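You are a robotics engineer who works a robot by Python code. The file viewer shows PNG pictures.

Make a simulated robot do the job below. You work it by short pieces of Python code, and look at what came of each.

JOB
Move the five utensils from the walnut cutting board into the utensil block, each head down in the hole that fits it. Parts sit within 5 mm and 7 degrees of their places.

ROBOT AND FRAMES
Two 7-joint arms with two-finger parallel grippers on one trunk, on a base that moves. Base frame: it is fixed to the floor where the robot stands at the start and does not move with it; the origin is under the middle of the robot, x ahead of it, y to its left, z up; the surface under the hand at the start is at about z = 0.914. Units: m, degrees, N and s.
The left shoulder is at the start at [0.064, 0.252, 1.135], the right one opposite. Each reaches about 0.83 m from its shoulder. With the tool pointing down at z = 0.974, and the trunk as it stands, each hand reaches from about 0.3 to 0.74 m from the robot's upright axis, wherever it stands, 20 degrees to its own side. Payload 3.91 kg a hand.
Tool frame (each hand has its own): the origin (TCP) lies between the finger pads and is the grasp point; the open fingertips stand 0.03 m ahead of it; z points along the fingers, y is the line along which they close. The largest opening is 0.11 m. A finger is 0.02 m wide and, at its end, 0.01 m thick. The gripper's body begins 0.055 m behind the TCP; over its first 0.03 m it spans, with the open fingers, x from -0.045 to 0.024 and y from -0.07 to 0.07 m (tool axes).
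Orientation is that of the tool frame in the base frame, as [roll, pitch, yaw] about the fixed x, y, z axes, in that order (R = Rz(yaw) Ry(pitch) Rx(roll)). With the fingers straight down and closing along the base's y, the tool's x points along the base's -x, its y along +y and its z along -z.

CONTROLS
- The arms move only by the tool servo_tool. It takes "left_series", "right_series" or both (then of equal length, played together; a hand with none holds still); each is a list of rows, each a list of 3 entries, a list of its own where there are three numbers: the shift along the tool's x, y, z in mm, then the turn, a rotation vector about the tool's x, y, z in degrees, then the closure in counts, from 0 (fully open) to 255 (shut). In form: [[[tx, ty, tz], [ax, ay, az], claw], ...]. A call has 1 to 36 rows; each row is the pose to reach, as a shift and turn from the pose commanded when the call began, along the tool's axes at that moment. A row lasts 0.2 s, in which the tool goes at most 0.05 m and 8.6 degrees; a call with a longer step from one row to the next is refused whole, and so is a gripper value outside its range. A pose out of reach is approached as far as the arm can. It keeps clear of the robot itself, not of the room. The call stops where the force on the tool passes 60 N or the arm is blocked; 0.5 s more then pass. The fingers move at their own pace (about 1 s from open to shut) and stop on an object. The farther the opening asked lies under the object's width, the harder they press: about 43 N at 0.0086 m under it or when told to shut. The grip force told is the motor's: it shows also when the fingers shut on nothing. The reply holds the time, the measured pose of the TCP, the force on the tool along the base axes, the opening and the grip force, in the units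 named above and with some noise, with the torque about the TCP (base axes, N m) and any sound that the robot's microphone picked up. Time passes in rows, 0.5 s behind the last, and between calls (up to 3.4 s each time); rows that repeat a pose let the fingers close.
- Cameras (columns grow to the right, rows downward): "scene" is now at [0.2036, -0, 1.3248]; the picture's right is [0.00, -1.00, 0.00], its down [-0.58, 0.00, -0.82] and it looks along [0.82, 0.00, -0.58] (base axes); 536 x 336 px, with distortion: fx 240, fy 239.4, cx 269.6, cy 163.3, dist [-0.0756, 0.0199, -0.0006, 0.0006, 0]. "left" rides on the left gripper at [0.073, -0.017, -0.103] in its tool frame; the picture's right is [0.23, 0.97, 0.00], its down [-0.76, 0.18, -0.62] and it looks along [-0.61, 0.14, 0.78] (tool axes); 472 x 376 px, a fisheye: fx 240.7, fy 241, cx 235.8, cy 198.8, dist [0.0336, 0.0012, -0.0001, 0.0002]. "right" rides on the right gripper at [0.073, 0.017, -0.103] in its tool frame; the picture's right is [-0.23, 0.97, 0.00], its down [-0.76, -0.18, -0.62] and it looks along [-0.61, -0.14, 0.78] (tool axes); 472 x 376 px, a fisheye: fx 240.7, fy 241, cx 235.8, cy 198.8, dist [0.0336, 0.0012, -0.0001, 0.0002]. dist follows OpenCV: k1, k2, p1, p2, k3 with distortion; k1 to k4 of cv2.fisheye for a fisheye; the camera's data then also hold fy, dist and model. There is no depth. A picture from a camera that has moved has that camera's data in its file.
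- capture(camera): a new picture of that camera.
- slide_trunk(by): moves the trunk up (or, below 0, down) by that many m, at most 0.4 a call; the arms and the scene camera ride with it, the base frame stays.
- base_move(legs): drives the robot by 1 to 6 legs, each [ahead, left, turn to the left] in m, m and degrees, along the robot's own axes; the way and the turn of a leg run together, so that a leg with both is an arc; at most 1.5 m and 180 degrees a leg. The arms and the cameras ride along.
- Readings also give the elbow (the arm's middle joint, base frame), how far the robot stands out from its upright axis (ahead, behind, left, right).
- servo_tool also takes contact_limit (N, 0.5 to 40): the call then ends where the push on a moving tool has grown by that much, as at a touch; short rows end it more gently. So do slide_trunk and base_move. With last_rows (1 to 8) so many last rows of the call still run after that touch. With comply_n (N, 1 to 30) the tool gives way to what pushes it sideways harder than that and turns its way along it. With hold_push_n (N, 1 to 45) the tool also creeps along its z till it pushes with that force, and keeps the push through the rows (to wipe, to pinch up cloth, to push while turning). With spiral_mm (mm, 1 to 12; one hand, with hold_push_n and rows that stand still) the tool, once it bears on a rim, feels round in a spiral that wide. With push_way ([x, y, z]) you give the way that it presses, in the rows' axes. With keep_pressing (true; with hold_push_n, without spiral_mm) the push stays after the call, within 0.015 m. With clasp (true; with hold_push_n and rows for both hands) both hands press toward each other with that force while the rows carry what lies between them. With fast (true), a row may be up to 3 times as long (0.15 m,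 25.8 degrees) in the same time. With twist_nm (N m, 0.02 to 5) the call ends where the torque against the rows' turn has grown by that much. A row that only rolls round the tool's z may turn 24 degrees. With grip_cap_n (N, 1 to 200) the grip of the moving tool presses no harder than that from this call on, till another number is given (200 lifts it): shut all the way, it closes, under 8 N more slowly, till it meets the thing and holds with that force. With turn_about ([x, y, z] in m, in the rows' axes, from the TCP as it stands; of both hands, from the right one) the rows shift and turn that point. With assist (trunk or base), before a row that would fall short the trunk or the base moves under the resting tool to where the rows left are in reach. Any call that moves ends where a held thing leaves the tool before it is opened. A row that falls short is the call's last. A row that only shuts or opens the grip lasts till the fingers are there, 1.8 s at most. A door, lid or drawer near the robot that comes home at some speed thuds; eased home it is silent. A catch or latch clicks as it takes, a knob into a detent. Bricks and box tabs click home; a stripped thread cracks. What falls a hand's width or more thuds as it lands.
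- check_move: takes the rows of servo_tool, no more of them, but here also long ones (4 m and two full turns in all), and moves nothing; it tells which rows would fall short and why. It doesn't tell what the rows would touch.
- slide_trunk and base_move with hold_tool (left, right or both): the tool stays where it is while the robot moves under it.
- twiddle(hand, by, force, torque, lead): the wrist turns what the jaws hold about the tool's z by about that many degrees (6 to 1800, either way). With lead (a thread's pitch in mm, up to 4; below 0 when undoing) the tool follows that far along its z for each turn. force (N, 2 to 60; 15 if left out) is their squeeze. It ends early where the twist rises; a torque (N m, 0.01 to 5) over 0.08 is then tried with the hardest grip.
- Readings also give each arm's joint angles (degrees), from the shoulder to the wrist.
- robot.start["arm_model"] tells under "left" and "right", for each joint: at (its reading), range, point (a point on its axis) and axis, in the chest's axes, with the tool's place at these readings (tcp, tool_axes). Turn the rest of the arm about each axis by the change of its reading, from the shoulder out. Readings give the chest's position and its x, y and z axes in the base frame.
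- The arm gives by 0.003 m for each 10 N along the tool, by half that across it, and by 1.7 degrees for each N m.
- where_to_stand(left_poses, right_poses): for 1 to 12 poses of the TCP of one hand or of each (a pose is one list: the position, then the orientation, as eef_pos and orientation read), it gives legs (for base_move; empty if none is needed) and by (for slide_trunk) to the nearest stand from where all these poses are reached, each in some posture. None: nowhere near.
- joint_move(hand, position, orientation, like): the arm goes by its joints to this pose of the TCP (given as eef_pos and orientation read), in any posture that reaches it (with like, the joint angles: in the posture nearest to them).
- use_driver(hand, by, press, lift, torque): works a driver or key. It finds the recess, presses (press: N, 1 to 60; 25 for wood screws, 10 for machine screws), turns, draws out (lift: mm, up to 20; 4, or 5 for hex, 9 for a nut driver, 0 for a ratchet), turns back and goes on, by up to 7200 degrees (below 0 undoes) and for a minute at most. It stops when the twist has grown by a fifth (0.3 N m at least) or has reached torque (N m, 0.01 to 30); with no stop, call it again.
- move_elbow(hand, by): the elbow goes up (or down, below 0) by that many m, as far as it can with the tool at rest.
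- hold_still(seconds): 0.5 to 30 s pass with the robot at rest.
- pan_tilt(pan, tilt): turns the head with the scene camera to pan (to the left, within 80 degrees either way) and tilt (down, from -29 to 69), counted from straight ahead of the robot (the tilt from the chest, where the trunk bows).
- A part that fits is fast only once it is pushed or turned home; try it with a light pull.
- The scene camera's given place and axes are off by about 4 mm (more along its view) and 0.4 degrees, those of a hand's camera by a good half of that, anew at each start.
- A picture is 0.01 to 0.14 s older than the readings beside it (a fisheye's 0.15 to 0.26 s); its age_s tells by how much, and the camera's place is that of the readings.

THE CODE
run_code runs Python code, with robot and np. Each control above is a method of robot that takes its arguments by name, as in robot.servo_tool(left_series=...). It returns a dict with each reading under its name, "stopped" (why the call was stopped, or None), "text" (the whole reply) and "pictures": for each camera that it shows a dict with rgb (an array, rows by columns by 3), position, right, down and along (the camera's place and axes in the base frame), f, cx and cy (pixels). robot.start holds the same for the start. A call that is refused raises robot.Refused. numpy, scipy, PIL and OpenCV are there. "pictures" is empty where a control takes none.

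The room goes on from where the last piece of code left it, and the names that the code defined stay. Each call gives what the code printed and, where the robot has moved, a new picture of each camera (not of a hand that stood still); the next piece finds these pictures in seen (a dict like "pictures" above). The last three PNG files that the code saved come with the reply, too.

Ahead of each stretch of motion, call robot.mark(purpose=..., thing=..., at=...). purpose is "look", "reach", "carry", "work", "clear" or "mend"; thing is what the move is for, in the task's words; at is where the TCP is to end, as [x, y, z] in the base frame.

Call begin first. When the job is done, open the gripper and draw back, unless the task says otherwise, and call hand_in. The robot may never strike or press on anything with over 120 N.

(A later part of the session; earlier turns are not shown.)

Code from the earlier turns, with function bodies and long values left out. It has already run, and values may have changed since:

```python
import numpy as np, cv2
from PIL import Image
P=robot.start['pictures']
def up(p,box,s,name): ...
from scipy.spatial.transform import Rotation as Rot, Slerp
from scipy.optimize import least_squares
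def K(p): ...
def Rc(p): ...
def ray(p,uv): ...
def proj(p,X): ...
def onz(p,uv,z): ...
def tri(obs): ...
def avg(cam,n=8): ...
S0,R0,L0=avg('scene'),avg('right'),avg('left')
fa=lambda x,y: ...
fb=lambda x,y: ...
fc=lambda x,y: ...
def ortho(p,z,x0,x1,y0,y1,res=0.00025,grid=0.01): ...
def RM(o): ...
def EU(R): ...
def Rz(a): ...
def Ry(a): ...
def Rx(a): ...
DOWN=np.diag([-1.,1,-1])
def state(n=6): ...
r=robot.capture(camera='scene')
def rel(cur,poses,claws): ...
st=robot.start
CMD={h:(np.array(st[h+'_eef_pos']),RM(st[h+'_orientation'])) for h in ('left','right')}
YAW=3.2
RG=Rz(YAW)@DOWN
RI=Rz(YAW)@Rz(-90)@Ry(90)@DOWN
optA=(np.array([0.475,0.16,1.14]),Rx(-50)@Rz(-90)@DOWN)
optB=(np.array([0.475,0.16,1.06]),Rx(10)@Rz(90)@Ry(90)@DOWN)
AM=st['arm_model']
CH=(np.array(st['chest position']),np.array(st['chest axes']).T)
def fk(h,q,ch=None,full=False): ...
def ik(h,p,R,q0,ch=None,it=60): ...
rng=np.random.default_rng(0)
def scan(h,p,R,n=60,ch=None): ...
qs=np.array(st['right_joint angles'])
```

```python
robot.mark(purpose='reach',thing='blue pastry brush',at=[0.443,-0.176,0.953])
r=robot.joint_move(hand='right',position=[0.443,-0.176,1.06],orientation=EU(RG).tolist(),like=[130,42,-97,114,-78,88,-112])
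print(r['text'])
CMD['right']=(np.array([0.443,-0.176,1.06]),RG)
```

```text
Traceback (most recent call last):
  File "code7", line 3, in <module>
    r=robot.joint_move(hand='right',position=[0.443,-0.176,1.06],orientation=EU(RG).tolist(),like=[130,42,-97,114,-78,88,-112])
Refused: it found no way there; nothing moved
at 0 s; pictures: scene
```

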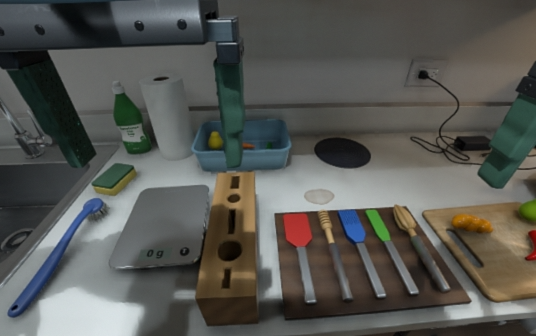

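```python
def camat(h,p,R):
    base=P[h]; p0=np.array(st[h+'_eef_pos']); R0_=RM(st[h+'_orientation'])
    c=dict(base); M=R@R0_.T
    c['position']=p+M@(base['position']-p0)
    for k in ('right','down','along'): c[k]=M@base[k]
    return c
H={'green':(0.374,0.059),'reamer':(0.418,0.061),'red':(0.475,0.0645),'honey':(0.530,0.0675),'blue':(0.577,0.0705)}
ims=[]
cands=[(np.array([0.47,0.16,1.14]),Rx(-50)@Rz(-90)@DOWN),(np.array([0.46,0.165,1.13]),Rx(-50)@Rz(-80)@DOWN),(np.array([0.48,0.16,1.12]),Rx(-48)@Rz(-90)@DOWN)]
for o in cands:
    c=camat('left',*o); im=P['left']['rgb'].copy()
    for k,(x,y) in H.items():
        uv=proj(c,[(x,y,z) for z in np.linspace(1.01,1.2,8)])
        cv2.polylines(im,[uv.round().astype(np.int32)],False,(255,255,0),1); cv2.circle(im,tuple(uv[0].round().astype(int).tolist()),3,(255,0,0),-1)
    ims.append(im); print(c['position'])
Image.fromarray(np.hstack(ims)).save('a.png')
def dev(q1):
    a=fk('right',qs)[0]; b=fk('right',q1)[0]; d=(b-a)/np.linalg.norm(b-a); m=0;m2=0
    for s in np.linspace(0,1,21):
        x=fk('right',qs+(q1-qs)*s)[0]; m=max(m,np.linalg.norm(np.cross(x-a,d))); m2=max(m2,np.linalg.norm(x-a-(b-a)*s))
    return round(m,3),round(m2,3)
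for z in (1.06,1.12):
  for seed in ([110,42,-70,114,-90,105,-112],[130,42,-97,114,-78,88,-112],[150,41,-110,114,-66,83,-116],[165,33,-130,114,-55,70,-120]):
    q1,ok,pts=ik('right',np.array([0.443,-0.176,z]),RG,seed); print(z,q1.round(),ok,dev(q1))
```

```text
[0.4514 0.2854 1.151 ]
[0.4292 0.2877 1.1443]
[0.4614 0.285  1.1354]
1.06 [ 115.   40.  -67.  113.  -82.  111. -109.] True (np.float64(0.203), np.float64(0.214))
1.06 [ 136.   43.  -93.  113.  -73.   94. -113.] True (np.float64(0.19), np.float64(0.203))
1.06 [ 150.   41. -110.  113.  -66.   83. -117.] True (np.float64(0.181), np.float64(0.194))
1.06 [ 165.   34. -129.  113.  -56.   70. -124.] True (np.float64(0.167), np.float64(0.178))
1.12 [ 122.   38.  -65.  108.  -76.  115. -109.] True (np.float64(0.194), np.float64(0.216))
1.12 [ 142.   41.  -90.  108.  -67.   99. -114.] True (np.float64(0.183), np.float64(0.206))
1.12 [ 155.   40. -107.  108.  -60.   90. -119.] True (np.float64(0.174), np.float64(0.197))
1.12 [ 169.   34. -126.  108.  -50.   78. -127.] True (np.float64(0.161), np.float64(0.184))
at 0 s; pictures: a.png
```

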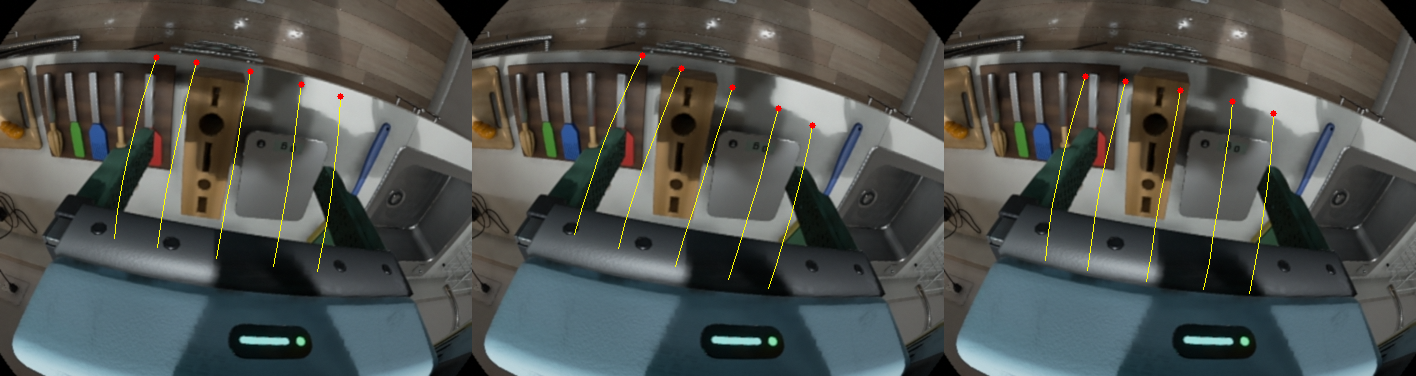

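```python
LAST={}
def ease(n,k=0.3):
    t=np.arange(1,n+1)/n; v=1/(1-k)
    return np.where(t<k,v*t*t/(2*k),np.where(t>1-k,1-v*(1-t)**2/(2*k),v*(t-k/2)))
def timed(fn,step=0.04,ang=7.5,k=0.3,nmin=2):
    ss=np.linspace(0,1,301); ps=[fn(s) for s in ss]
    c=np.r_[0,np.cumsum([max(np.linalg.norm(b[0]-a[0])/step,np.degrees(Rot.from_matrix(a[1].T@b[1]).magnitude())/ang,1e-9) for a,b in zip(ps,ps[1:])])]
    n=max(nmin,int(np.ceil(c[-1]/(1-k))))
    sv=np.interp(ease(n,k)*c[-1],c,ss)
    return [fn(s) for s in sv],sv
def line(a,b):
    rv=Rot.from_matrix(a[1].T@b[1]).as_rotvec()
    return lambda s:(np.array(a[0])+(np.array(b[0])-np.array(a[0]))*s,a[1]@Rot.from_rotvec(rv*s).as_matrix())
def brief(r,h='right'):
    print('t',r.get('time_s'),'stop:',r['stopped'],'| pos',r[h+'_eef_pos'],'ori',r[h+'_orientation'],'F',r[h+'_force'],'T',r[h+'_ft_torque'],'w',r[h+'_grip_width'],r[h+'_grasp_force'],'q',r[h+'_joint angles'],'elb',r[h+'_elbow'])
    for k in r:
        if k not in st and k not in('taken',): print('  ',k,r[k])
def meas(r,h='right'): return np.array(r[h+'_eef_pos']),RM(r[h+'_orientation'])
def run(h,poses,claws,**kw):
    if np.isscalar(claws): claws=[claws]*len(poses)
    r=robot.servo_tool(**{h+'_series':rel(CMD[h],poses,claws)},**kw)
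    CMD[h]=(np.array(poses[-1][0],float),poses[-1][1]); LAST['r']=r
    brief(r,h); m=meas(r,h)
    print('   err mm',((m[0]-CMD[h][0])*1000).round(1),'deg',Rot.from_matrix(m[1]@CMD[h][1].T).as_rotvec(degrees=True).round(2))
    return r
def chk(h,poses): 
    t=robot.check_move(**{h+'_series':rel(CMD[h],poses,[0]*len(poses))})['text']; print(len(poses),'rows:',t); return 'every row' in t
LP=(np.array([0.47,0.165,1.13]),Rx(-50)@Rz(-90)@DOWN)
poses,_=timed(line(CMD['left'],LP))
if chk('left',poses):
    robot.mark(purpose='clear',thing='left hand, out of the way above the utensil block',at=LP[0].tolist())
    run('left',poses,0)
    robot.mark(purpose='reach',thing='blue pastry brush',at=[0.443,-0.176,0.953])
    r=robot.joint_move(hand='right',position=[0.443,-0.176,1.06],orientation=EU(RG).tolist(),like=[157,38,-119,113,-61,77,-120])
    print(r['text'])
    CMD['right']=(np.array([0.443,-0.176,1.06]),RG)
```

```text
20 rows: every row is in reach
t 4.3 stop: None | pos [0.4698, 0.1633, 1.13] ori [179.9, 50.0, 90.1] F [-0.3, 0.4, -0.2] T [-0.03, -0.03, -0.04] w 0.11 0.0 q [101.9, 52.2, -48.9, 107.9, 118.2, -78.5, -32.5] elb [0.2821, 0.5001, 1.0966]
   left joints allow a turn about the tool's z of [140.0, -220.0]
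   err mm [-0.2 -1.7  0. ] deg [ 0.   -0.06  0.18]
Traceback (most recent call last):
  File "code9", line 35, in <module>
    r=robot.joint_move(hand='right',position=[0.443,-0.176,1.06],orientation=EU(RG).tolist(),like=[157,38,-119,113,-61,77,-120])
Refused: it found no way there; nothing moved
at 4 s; pictures: scene, left
```

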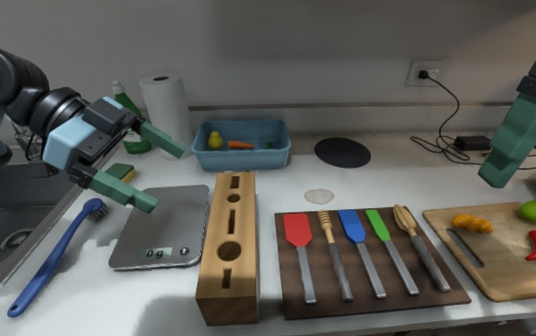

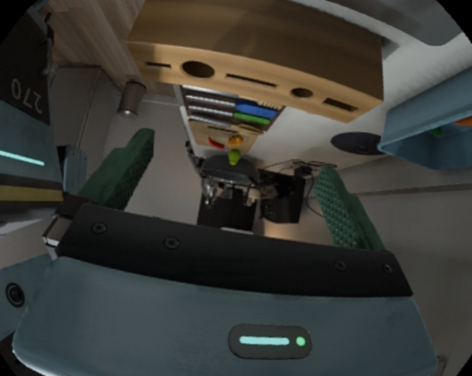

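```python
done=False
for tp in ([0.443,-0.176,1.10],[0.443,-0.176,1.14],[0.443,-0.21,1.12],[0.42,-0.24,1.14],[0.44,-0.28,1.15]):
    for seed in ([130,42,-97,114,-78,88,-112],[150,41,-110,114,-66,83,-116],[110,42,-70,114,-90,105,-112]):
        q1,ok,pts=ik('right',np.array(tp),RG,seed)
        try:
            r=robot.joint_move(hand='right',position=tp,orientation=EU(RG).tolist(),like=q1.round(1).tolist())
            print(tp,q1.round()); print(r['text']); CMD['right']=(np.array(tp),RG); done=True; break
        except robot.Refused as e: print(tp,q1.round(),dev(q1),e)
    if done: break
```

```text
[0.443, -0.176, 1.1] [ 140.   42.  -91.  110.  -69.   97. -114.]
time_s: 9.6
left_eef_pos: [0.4698, 0.1633, 1.1303]
left_orientation: [179.9, 50.0, 90.2]
left_force: [0.3, -0.5, 0.9]
left_ft_torque: [0.03, 0.01, -0.01]
left_grip_width: 0.11
left_grasp_force: 0.1
left_joint angles: [101.8, 52.2, -48.9, 107.9, 118.1, -78.5, -32.4]
left_elbow: [0.2804, 0.5011, 1.0979]
right_eef_pos: [0.443, -0.1754, 1.1003]
right_orientation: [-179.8, 0.1, -177.1]
right_force: [-0.1, 0.4, 0.3]
right_ft_torque: [0.03, -0.01, 0.02]
right_grip_width: 0.1102
right_grasp_force: 0.0
right_joint angles: [141.4, 41.6, -92.8, 110.2, -68.3, 96.4, -113.6]
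right_elbow: [0.3107, -0.4494, 1.245]
trunk travel left (down, up): [-0.399, 0.116]
robot x, y, heading: [-0.0002, -0.0022, -0.0]
stands out: [0.54, 0.291, 0.581, 0.514]
chest position: [0.0454, 0.0008, 1.1438]
chest axes: [[0.8917, -0.0001, -0.4526], [0.0, 1.0, -0.0001], [0.4526, 0.0001, 0.8917]]
head pan, tilt: [0.0, 35.2]
at 10 s; pictures: scene, right
```

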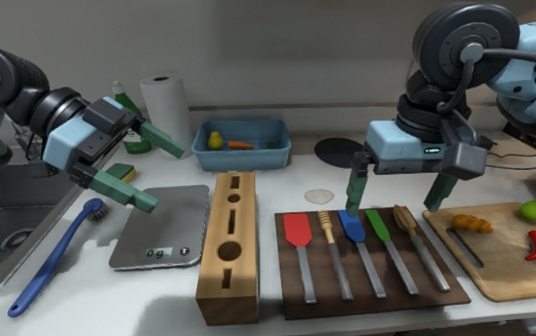

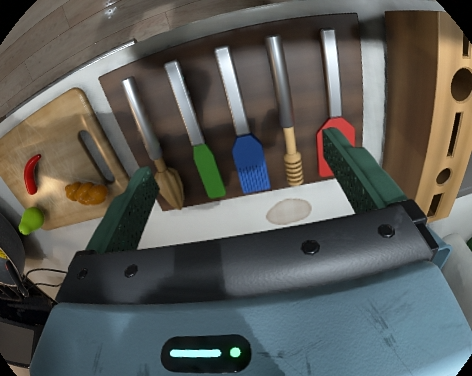

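```python
LAST['r']=r
S1,R1,L1=avg('scene'),avg('right'),avg('left')
for p in (S1,R1,L1): print(p['position'],p['along'])
Image.fromarray(np.hstack([ortho(p,1.009,0.33,0.62,0.0,0.12) for p in (S1,R1,L1)])).save('a.png')
Image.fromarray(ortho(R1,0.932,0.35,0.62,-0.34,-0.0)).save('b.png')
def up(p,box,s,name=None,g=0.7,pts=None,lines=None):
    im=Image.fromarray((255*(p['rgb']/255.)**g).astype(np.uint8)).crop(box)
    im=np.array(im.resize((im.width*s,im.height*s),Image.BICUBIC))
    f=lambda X:((proj(p,X)-np.array(box[:2])+.5)*s-.5)
    for L in (lines or []): cv2.polylines(im,[(f(L)*16).round().astype(np.int32)],False,(255,255,0),1,cv2.LINE_AA,4)
    if pts is not None:
        for u in f(pts): cv2.circle(im,tuple(u.round().astype(int).tolist()),2,(255,0,255),-1)
    if name: Image.fromarray(im).save(name)
    return im
up(L1,(110,0,400,150),5,'c.png');
```

```text
[0.2035 0.0002 1.3249] [ 0.8168 -0.0001 -0.5769]
[ 0.3693 -0.1626  1.2035] [ 0.6142 -0.1123 -0.7811]
[0.4536 0.289  1.14  ] [ 0.1449 -0.9888 -0.0364]
at 10 s; pictures: a.png, b.png, c.png
```

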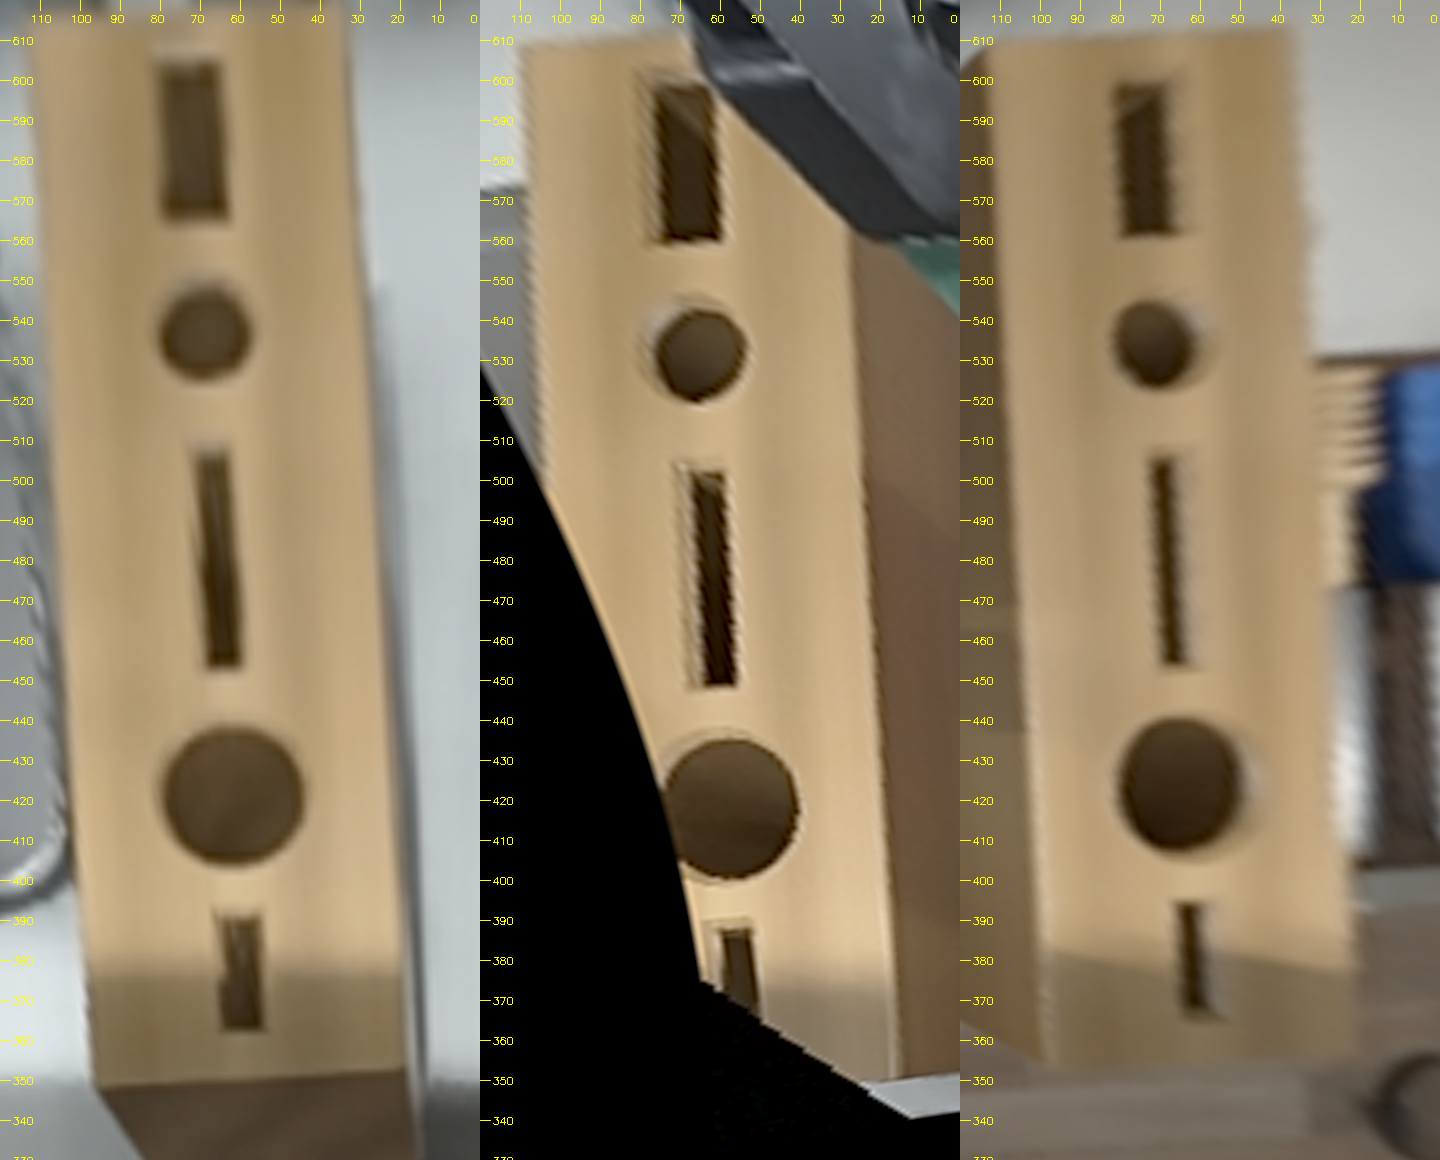

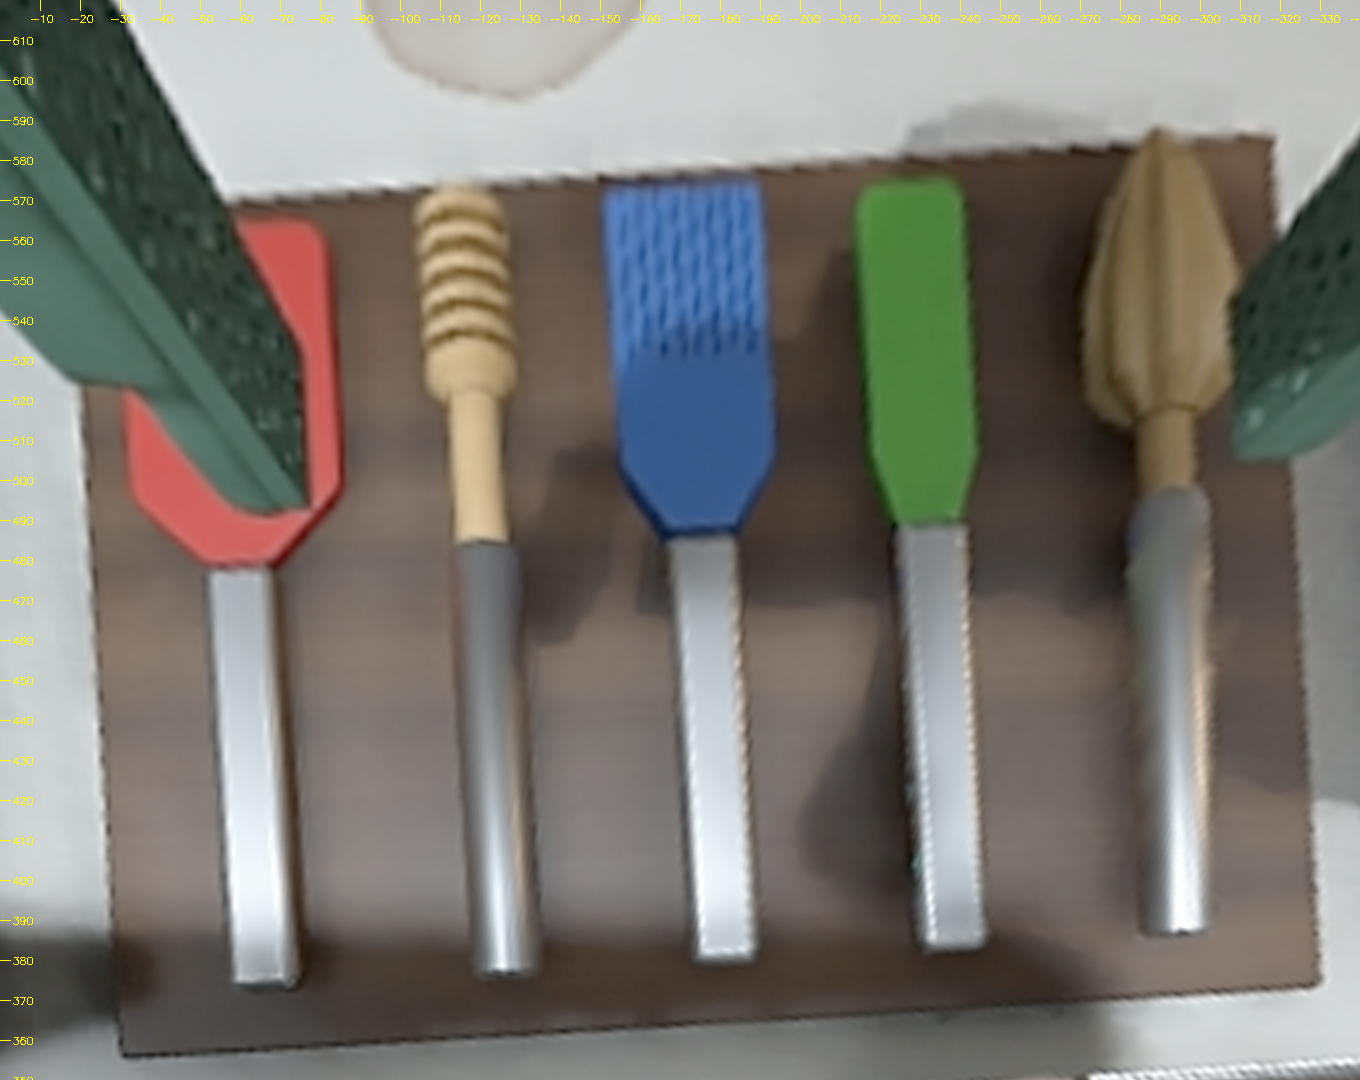

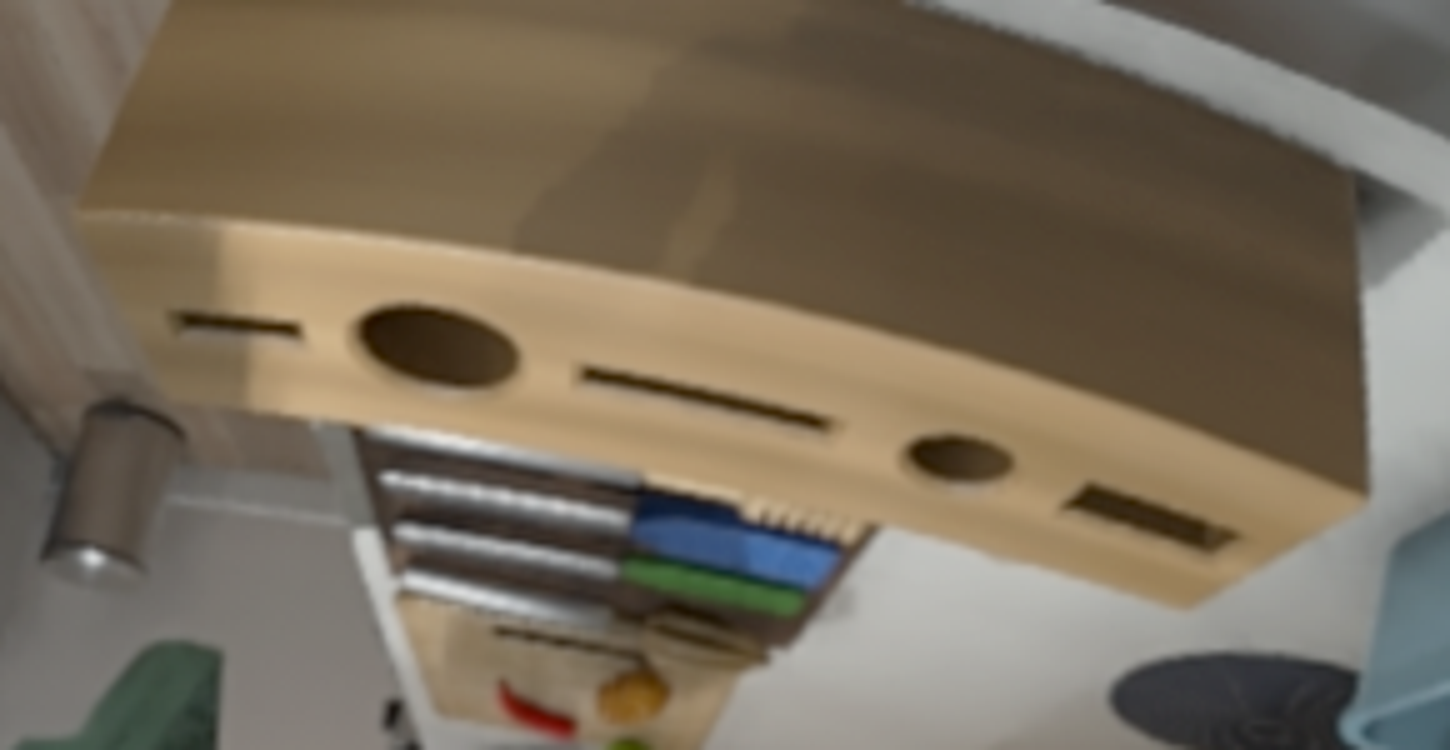

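```python
def ob(p,c,r): return proj(p,[(0.62-r*0.00025,0.12-c*0.00025,1.009)])[0]
def ou(p,c,r): return proj(p,[(0.62-r*0.00025,-c*0.00025,0.932)])[0]
V={'S0':(S0,'scene'),'R0':(R0,'right'),'L0':(L0,'left'),'R1':(R1,'right'),'L1':(L1,'left')}
OB=[]
def add(v,f,d):
    for k,(c,r) in d.items(): OB.append((v,k,f(V[v][0],c,r)))
add('S0',ob,dict(nL=(96,1087),nR=(406,1068),h1=(242,971),h2=(233,795),h3=(218,559),h4=(205,333),h5=(192,140)))
add('R0',ob,dict(nL=(103,1100),nR=(413,1080),fL=(37,52),h1=(248,987),h2=(240,808),h3=(223,576),h4=(210,355),h5=(199,162)))
add('L0',ob,dict(nL=(93,1098),nR=(403,1080),fL=(38,62),fR=(343,42),h1=(243,984),h2=(234,808),h3=(222,580),h4=(207,364),h5=(196,178)))
add('R1',ob,dict(nR=(417,1078),fL=(43,43),h2=(246,807),h3=(229,578),h4=(217,355),h5=(204,163)))
add('L1',ob,dict(nL=(86,1072),fL=(37,41),fR=(332,27),h1=(235,960),h2=(224,785),h3=(212,561),h4=(197,345),h5=(187,160)))
add('S0',ou,dict(bnL=(90,1062),bnR=(1305,987),bfL=(40,198),bfR=(1257,125),t1=(607,163),t2=(768,155),gn=(929,506),rn=(238,547)))
add('R0',ou,dict(bnL=(118,1066),bnR=(1328,995),bfR=(1277,135),t1=(594,190),t2=(752,181),gn=(923,528),rn=(233,567)))
add('R1',ou,dict(bnL=(121,1057),bnR=(1322,985),bfR=(1274,135),t1=(603,188),t2=(761,180),gn=(930,523),rn=(240,565)))
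for k,c in dict(bnL=(779,130),bnR=(80,131),bfL=(751,649),bfR=(160,580),gn=(269,409)).items(): OB.append(('L0',k,np.array(fc(*c))))
OB.append(('S0','fL',np.array(fa(190,114)))); OB.append(('S0','fR',np.array(fa(373,109))))
names=sorted({k for _,k,_ in OB})
def corr(p,d):
    R=Rc(p); c=dict(p); c['position']=p['position']+R@d[:3]; R2=R@cv2.Rodrigues(np.array(d[3:6]))[0]
    c['right'],c['down'],c['along']=R2.T; return c
X0=np.array([tri([(V[v][0],uv) for v,k,uv in OB if k==n])[0] for n in names])
ci={'scene':0,'right':1,'left':2}
sig=np.array([[.003,.003,.005,.005,.005,.005],[.0017,.0017,.003,.003,.003,.003],[.0017,.0017,.003,.003,.003,.003]])
def res(x):
    D=x[:18].reshape(3,6); X=dict(zip(names,x[18:].reshape(-1,3)))
    C={v:corr(p,D[ci[c]]) for v,(p,c) in V.items()}
    e=[(proj(C[v],X[k])[0]-uv)/0.35 for v,k,uv in OB]
    zt=np.array([X[k][2] for k in ('nL','nR','fL','fR','h1','h2','h3','h4','h5')]); zb=np.array([X[k][2] for k in ('bnL','bnR','bfL','bfR')])
    return np.r_[np.ravel(e),(D/sig).ravel(),(zt-zt.mean())/0.0003,(zb-zb.mean())/0.0002]
s=least_squares(res,np.r_[np.zeros(18),X0.ravel()],loss='soft_l1',x_scale=0.001)
DC=s.x[:18].reshape(3,6); print(DC[:,:3]*1000,np.degrees(DC[:,3:]))
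cov=np.linalg.inv(s.jac.T@s.jac); sd=np.sqrt(np.diag(cov))[18:].reshape(-1,3)
XB=dict(zip(names,s.x[18:].reshape(-1,3)))
for n,d in zip(names,sd): print(n,XB[n],(d*1000).round(1))
print('rms px',np.sqrt(np.mean(res(s.x)[:2*len(OB)]**2))*0.35)
for a,b in (('h1','h5'),('nL','fL'),('nR','fR'),('bnL','bfL'),('bnR','bfR')): d=XB[b]-XB[a]; print(np.degrees(np.arctan2(d[1],d[0])),np.linalg.norm(d))
```

```text
[[ 0.1305  0.6366  3.264 ]
 [ 1.3268 -0.1706  1.8016]
 [ 0.0003  0.5652 -1.4538]] [[-0.3677  0.3554  0.0332]
 [-0.0022 -0.3014  0.2264]
 [-0.2466 -0.436  -0.1489]]
bfL [ 0.5745 -0.0135  0.9217] [1.4 1.1 1.5]
bfR [ 0.5933 -0.3233  0.9217] [1.5 1.7 1.5]
bnL [ 0.3571 -0.0252  0.9216] [0.8 0.9 1.5]
bnR [ 0.3743 -0.3348  0.9217] [1.1 1.5 1.5]
fL [0.6107 0.1076 1.0079] [1.  1.1 1.3]
fR [0.6153 0.0302 1.0076] [1.1 1.1 1.3]
gn [ 0.4881 -0.2317  0.9342] [1.2 1.3 1.9]
h1 [0.3763 0.0568 1.0078] [0.7 0.7 1.2]
h2 [0.4208 0.0588 1.0075] [0.6 0.8 1.2]
h3 [0.4783 0.0622 1.0077] [0.7 0.8 1.2]
h4 [0.5338 0.0653 1.0076] [0.7 0.9 1.2]
h5 [0.5812 0.0679 1.0076] [0.9 1.  1.3]
nL [0.3478 0.0943 1.0075] [0.8 0.8 1.3]
nR [0.3526 0.0164 1.0076] [0.7 0.7 1.2]
rn [ 0.4788 -0.0613  0.934 ] [1. 1. 2.]
t1 [ 0.5692 -0.1515  0.9371] [1.7 1.2 2.3]
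t2 [ 0.5702 -0.1901  0.9382] [1.8 1.3 2.3]
rms px 0.19590689740983822
3.088465441470513 0.20524971578703902
2.902220565050889 0.2632103100002499
3.009678480133182 0.2630999591681351
3.0693359091252717 0.21770999496055984
3.00639859015936 0.2193512550965288
at 10 s; pictures: none, as the robot has not moved
```

```python
def C(p,c): return corr(p,DC[ci[c]])
YAW=3.0
Image.fromarray(ortho(C(R1,'right'),0.930,0.35,0.62,-0.34,-0.0)).save('a.png')
Image.fromarray(ortho(C(S0,'scene'),0.930,0.35,0.62,-0.34,-0.0)).save('b.png')
c=C(S1,'scene'); p_,R_=meas(LAST['r'])
fing=[[p_+R_@np.array(v) for v in ([.01,s*.055,-.03],[.01,s*.055,.03],[-.01,s*.055,.03],[-.01,s*.055,-.03])] for s in (1,-1)]
up(c,(330,150,470,230),10,'c.png',lines=fing);
```

```text
at 10 s; pictures: a.png, b.png, c.png
```

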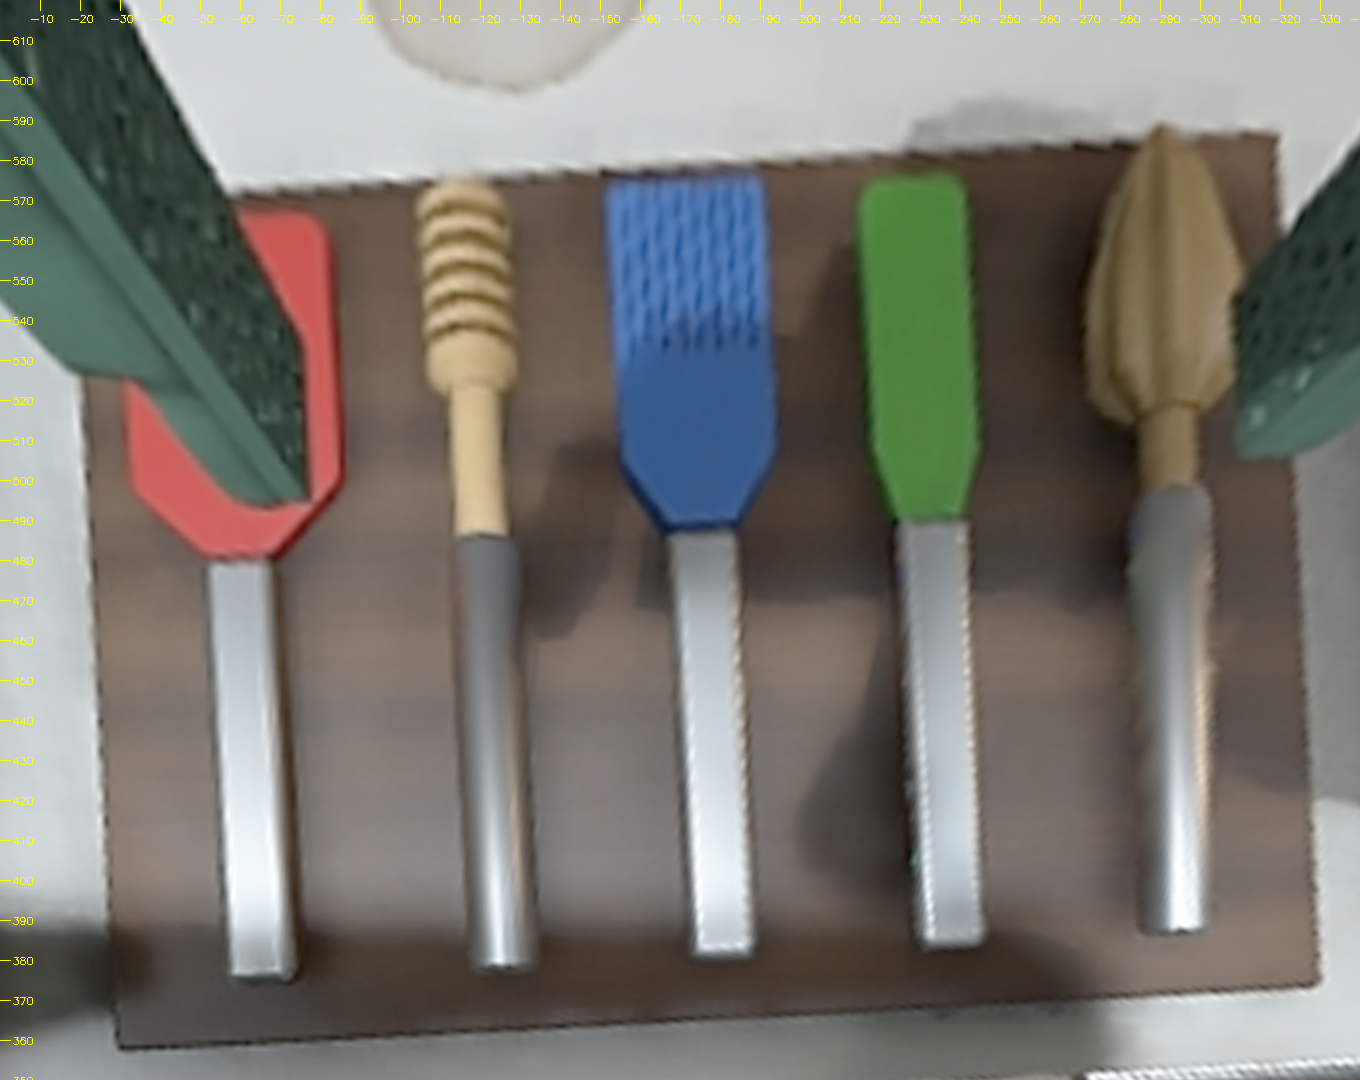

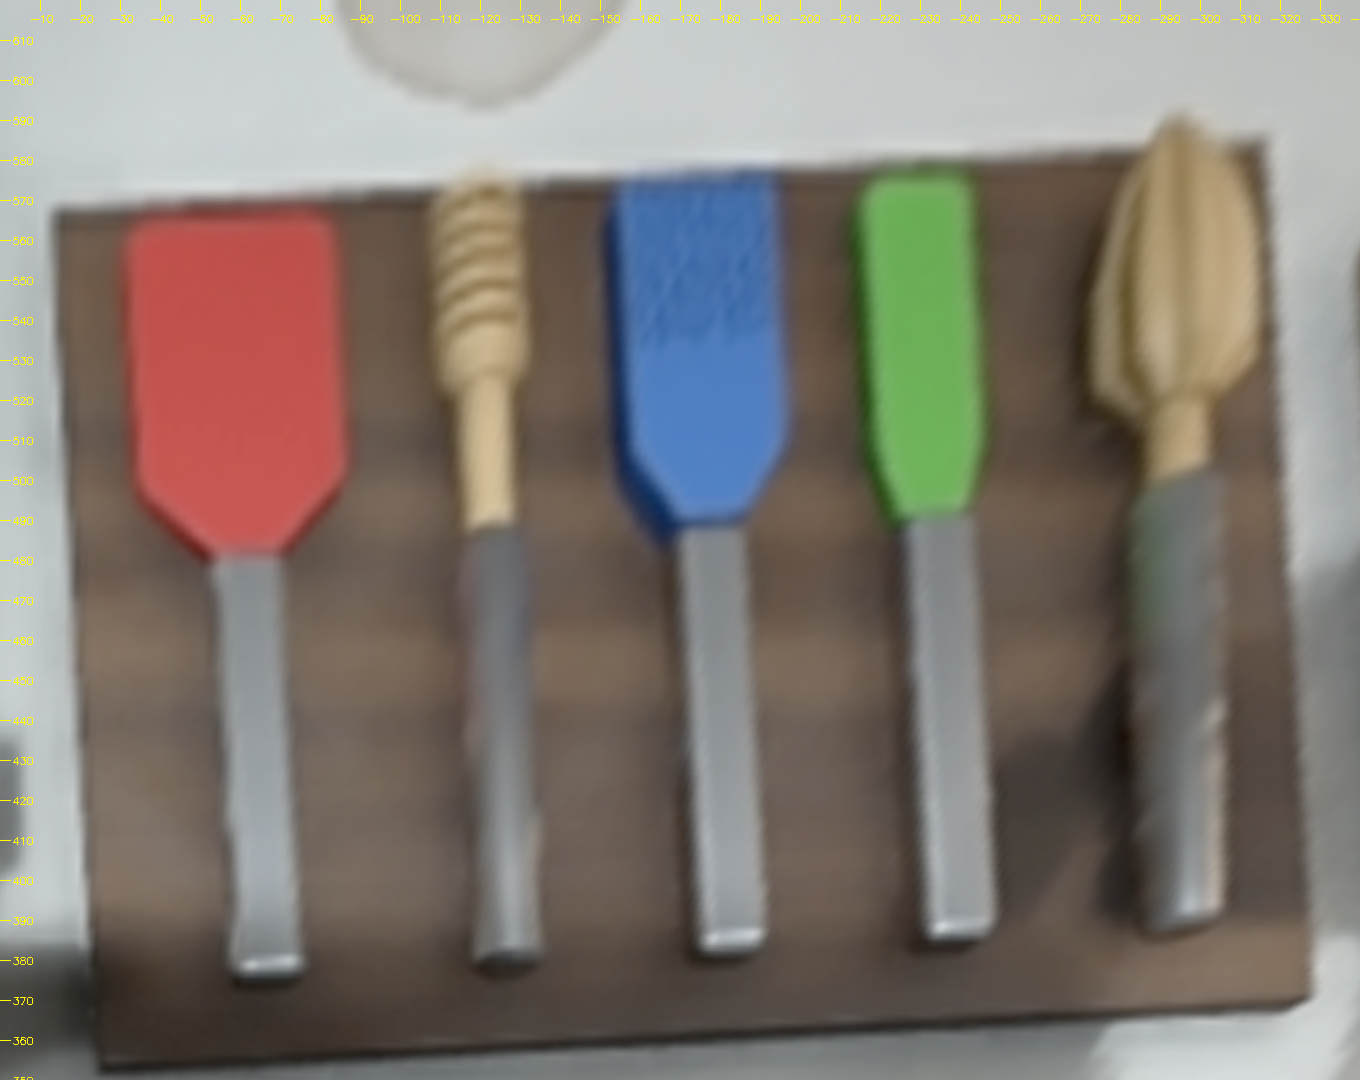

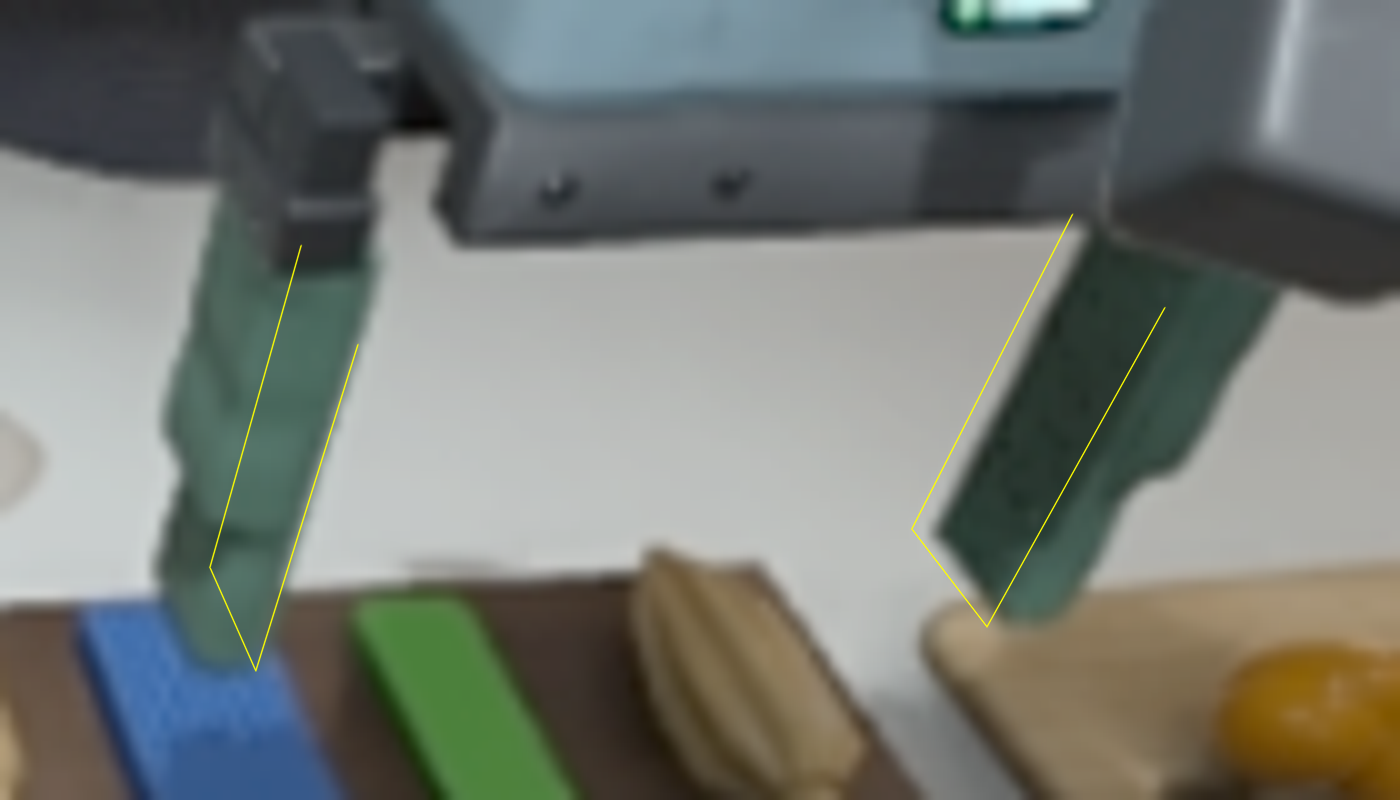

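```python
RG=Rz(YAW)@DOWN
RI=Rz(YAW)@Rz(-90)@Ry(90)@DOWN
U=np.array([np.cos(np.radians(YAW)),np.sin(np.radians(YAW)),0]); W=np.array([-U[1],U[0],0]); Z=np.array([0,0,1.])
END={'red':(0.376,-0.0657),'honey':(0.378,-0.1268),'blue':(0.381,-0.181),'green':(0.384,-0.2378),'reamer':(0.387,-0.2935)}
G={k:np.r_[v,0]+0.06*U for k,v in END.items()}
OPEN=160
robot.mark(purpose='reach',thing='blue pastry brush',at=(G['blue']+0.953*Z).tolist())
CMD['right']=(CMD['right'][0],Rz(3.05)@DOWN)
poses,sv=timed(line(CMD['right'],(G['blue']+0.962*Z,RG)),step=0.03)
if chk('right',poses):
    r=run('right',poses,[OPEN]*len(poses))
    if not r['stopped']:
        poses=[(G['blue']+z*Z,RG) for z in (0.959,0.9565,0.955,0.954,0.953,0.952,0.951)]
        r=run('right',poses,OPEN,contact_limit=3)
        print(r['text'])
```

```text
7 rows: every row is in reach
t 11.4 stop: None | pos [0.4412, -0.178, 0.9616] ori [-179.8, 0.1, -177.1] F [0.4, 0.4, 0.3] T [-0.03, -0.01, 0.02] w 0.0409 0.0 q [128.6, 43.6, -100.6, 117.4, -83.9, 84.1, -110.4] elb [0.3203, -0.4606, 1.1794]
   right joints allow a turn about the tool's z of [280.0, -60.0]
   err mm [ 0.3 -0.1 -0.4] deg [-0.19 -0.11 -0.1 ]
t 13.3 stop: stopped in row 7 (right hand): the force on the tool changed by as much as was asked; the commanded pose now lies on the row's line, as far along as the tool got | pos [0.4422, -0.1778, 0.954] ori [-179.9, 0.1, -177.1] F [0.2, 0.2, 0.2] T [0.01, 0.0, 0.0] w 0.0409 0.2 q [127.7, 43.7, -100.9, 117.5, -84.9, 83.5, -110.2] elb [0.3216, -0.4594, 1.1779]
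   right joints allow a turn about the tool's z of [280.0, -60.0]
   stopped in row 7 (right hand) the force on the tool changed by as much as was asked; the commanded pose now lies on the row's line, as far along as the tool got
   err mm [1.3 0.1 3. ] deg [-0.09 -0.11 -0.1 ]
time_s: 13.3
left_eef_pos: [0.4698, 0.1632, 1.1302]
left_orientation: [179.9, 50.0, 90.2]
left_force: [-0.1, -0.7, 0.9]
left_ft_torque: [0.02, 0.01, -0.01]
left_grip_width: 0.11
left_grasp_force: 0.1
left_joint angles: [102.1, 52.1, -48.8, 107.9, 118.2, -78.6, -32.2]
left_elbow: [0.2837, 0.5021, 1.0963]
right_eef_pos: [0.4422, -0.1778, 0.954]
right_orientation: [-179.9, 0.1, -177.1]
right_force: [0.2, 0.2, 0.2]
right_ft_torque: [0.01, 0.0, 0.0]
right_grip_width: 0.0409
right_grasp_force: 0.2
right_joint angles: [127.7, 43.7, -100.9, 117.5, -84.9, 83.5, -110.2]
right_elbow: [0.3216, -0.4594, 1.1779]
right joints allow a turn about the tool's z of: [280.0, -60.0]
trunk travel left (down, up): [-0.397, 0.117]
robot x, y, heading: [-0.0002, -0.0022, -0.0]
stands out: [0.54, 0.292, 0.581, 0.529]
chest position: [0.0457, -0.0005, 1.1438]
chest axes: [[0.8906, 0.0, -0.4547], [0.0, 1.0, 0.0], [0.4547, 0.0, 0.8906]]
head pan, tilt: [0.0, 35.2]
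stopped in row 7 (right hand): the force on the tool changed by as much as was asked; the commanded pose now lies on the row's line, as far along as the tool got
at 13 s; pictures: scene, right
```

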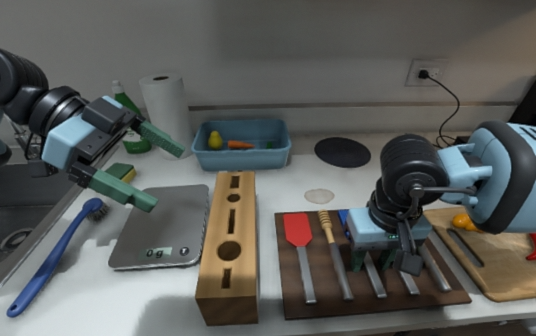

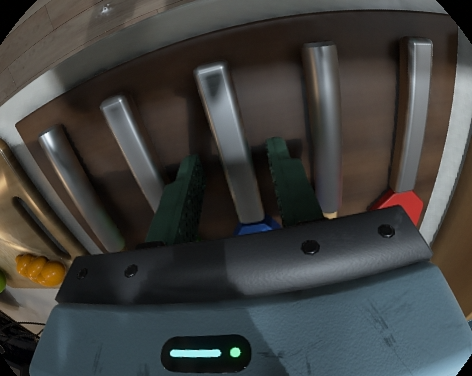

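```python
def sync(r,h='right'): CMD[h]=meas(r,h)
sync(r)
RB=avg('right',4)
r=run('right',[CMD['right']],255)
GR=meas(r)
RB2=avg('right',4)
def bez(Ps):
    Ps=[np.array(p,float) for p in Ps]
    def f(s):
        q=Ps
        while len(q)>1: q=[a+(b-a)*s for a,b in zip(q,q[1:])]
        return q[0]
    return f
def sm(s,a,b):
    t=np.clip((s-a)/(b-a),0,1); return t*t*(3-2*t)
def curve(a,b,mids,s0,s1):
    f=bez([a[0]]+mids+[b[0]]); rv=Rot.from_matrix(a[1].T@b[1]).as_rotvec()
    return lambda s:(f(s),a[1]@Rot.from_rotvec(rv*sm(s,s0,s1)).as_matrix())
HOLE={k:XB[n].copy() for k,n in dict(green='h1',reamer='h2',red='h3',honey='h4',blue='h5').items()}
def carry_path(tgt):
    a=CMD['right']
    return timed(curve(a,tgt,[a[0]+0.17*Z,tgt[0]+0.04*Z-0.09*W],0.03,0.95),step=0.04,ang=8.0,k=0.2)[0]
TIP=np.array([-0.13,0,0.025])
tgt=(HOLE['blue']+0.010*Z-RI@TIP,RI)
poses=carry_path(tgt); chk('right',poses)
for p,R in poses: print(p.round(3),(p+R@TIP).round(3),(p+R@np.array([0.06,0,0.025])).round(3))
up(RB2,(150,40,330,250),5,'a.png');
```

```text
t 14.1 stop: None | pos [0.4422, -0.1776, 0.954] ori [-179.9, 0.1, -177.1] F [0.1, 0.7, -0.3] T [0.01, 0.01, -0.02] w 0.0168 43.5 q [127.7, 43.7, -100.9, 117.5, -84.9, 83.5, -110.2] elb [0.3216, -0.4594, 1.1779]
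   left_mean force [-0.16, 0.24, -0.11]
   right_mean force [-0.3, -0.25, -0.14]
   right joints allow a turn about the tool's z of [280.0, -60.0]
   err mm [0.  0.2 0. ] deg [0. 0. 0.]
21 rows: every row is in reach
[ 0.442 -0.178  0.959] [ 0.572 -0.171  0.934] [ 0.382 -0.181  0.934]
[ 0.443 -0.177  0.973] [ 0.573 -0.171  0.948] [ 0.383 -0.18   0.948]
[ 0.445 -0.175  0.996] [ 0.575 -0.17   0.97 ] [ 0.385 -0.177  0.972]
[ 0.452 -0.168  1.028] [ 0.58  -0.169  0.994] [ 0.391 -0.166  1.007]
[ 0.462 -0.159  1.054] [ 0.586 -0.166  1.01 ] [ 0.399 -0.15   1.039]
[ 0.471 -0.15   1.073] [ 0.59  -0.163  1.018] [ 0.408 -0.135  1.064]
[ 0.48  -0.141  1.089] [ 0.593 -0.159  1.022] [ 0.418 -0.12   1.086]
[ 0.488 -0.131  1.101] [ 0.594 -0.152  1.024] [ 0.428 -0.106  1.106]
[ 0.497 -0.121  1.112] [ 0.594 -0.144  1.025] [ 0.44  -0.092  1.123]
[ 0.506 -0.111  1.122] [ 0.593 -0.135  1.025] [ 0.453 -0.079  1.14 ]
[ 0.515 -0.101  1.13 ] [ 0.591 -0.123  1.024] [ 0.466 -0.066  1.155]
[ 0.523 -0.09   1.137] [ 0.589 -0.109  1.024] [ 0.48  -0.053  1.169]
[ 0.532 -0.078  1.144] [ 0.586 -0.094  1.024] [ 0.494 -0.041  1.182]
[ 0.541 -0.066  1.149] [ 0.584 -0.076  1.024] [ 0.51  -0.029  1.193]
[ 0.55  -0.052  1.154] [ 0.582 -0.055  1.025] [ 0.525 -0.017  1.202]
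[ 0.559 -0.037  1.157] [ 0.58  -0.032  1.026] [ 0.541 -0.004  1.21 ]
[ 0.568 -0.018  1.159] [ 0.579 -0.005  1.028] [0.558 0.012 1.216]
[0.576 0.003 1.158] [0.579 0.024 1.028] [0.572 0.03  1.217]
[0.582 0.025 1.154] [0.58  0.05  1.024] [0.58  0.05  1.214]
[0.583 0.039 1.149] [0.581 0.064 1.019] [0.581 0.064 1.209]
[0.583 0.043 1.148] [0.581 0.068 1.018] [0.581 0.068 1.208]
at 14 s; pictures: scene, right, a.png
```

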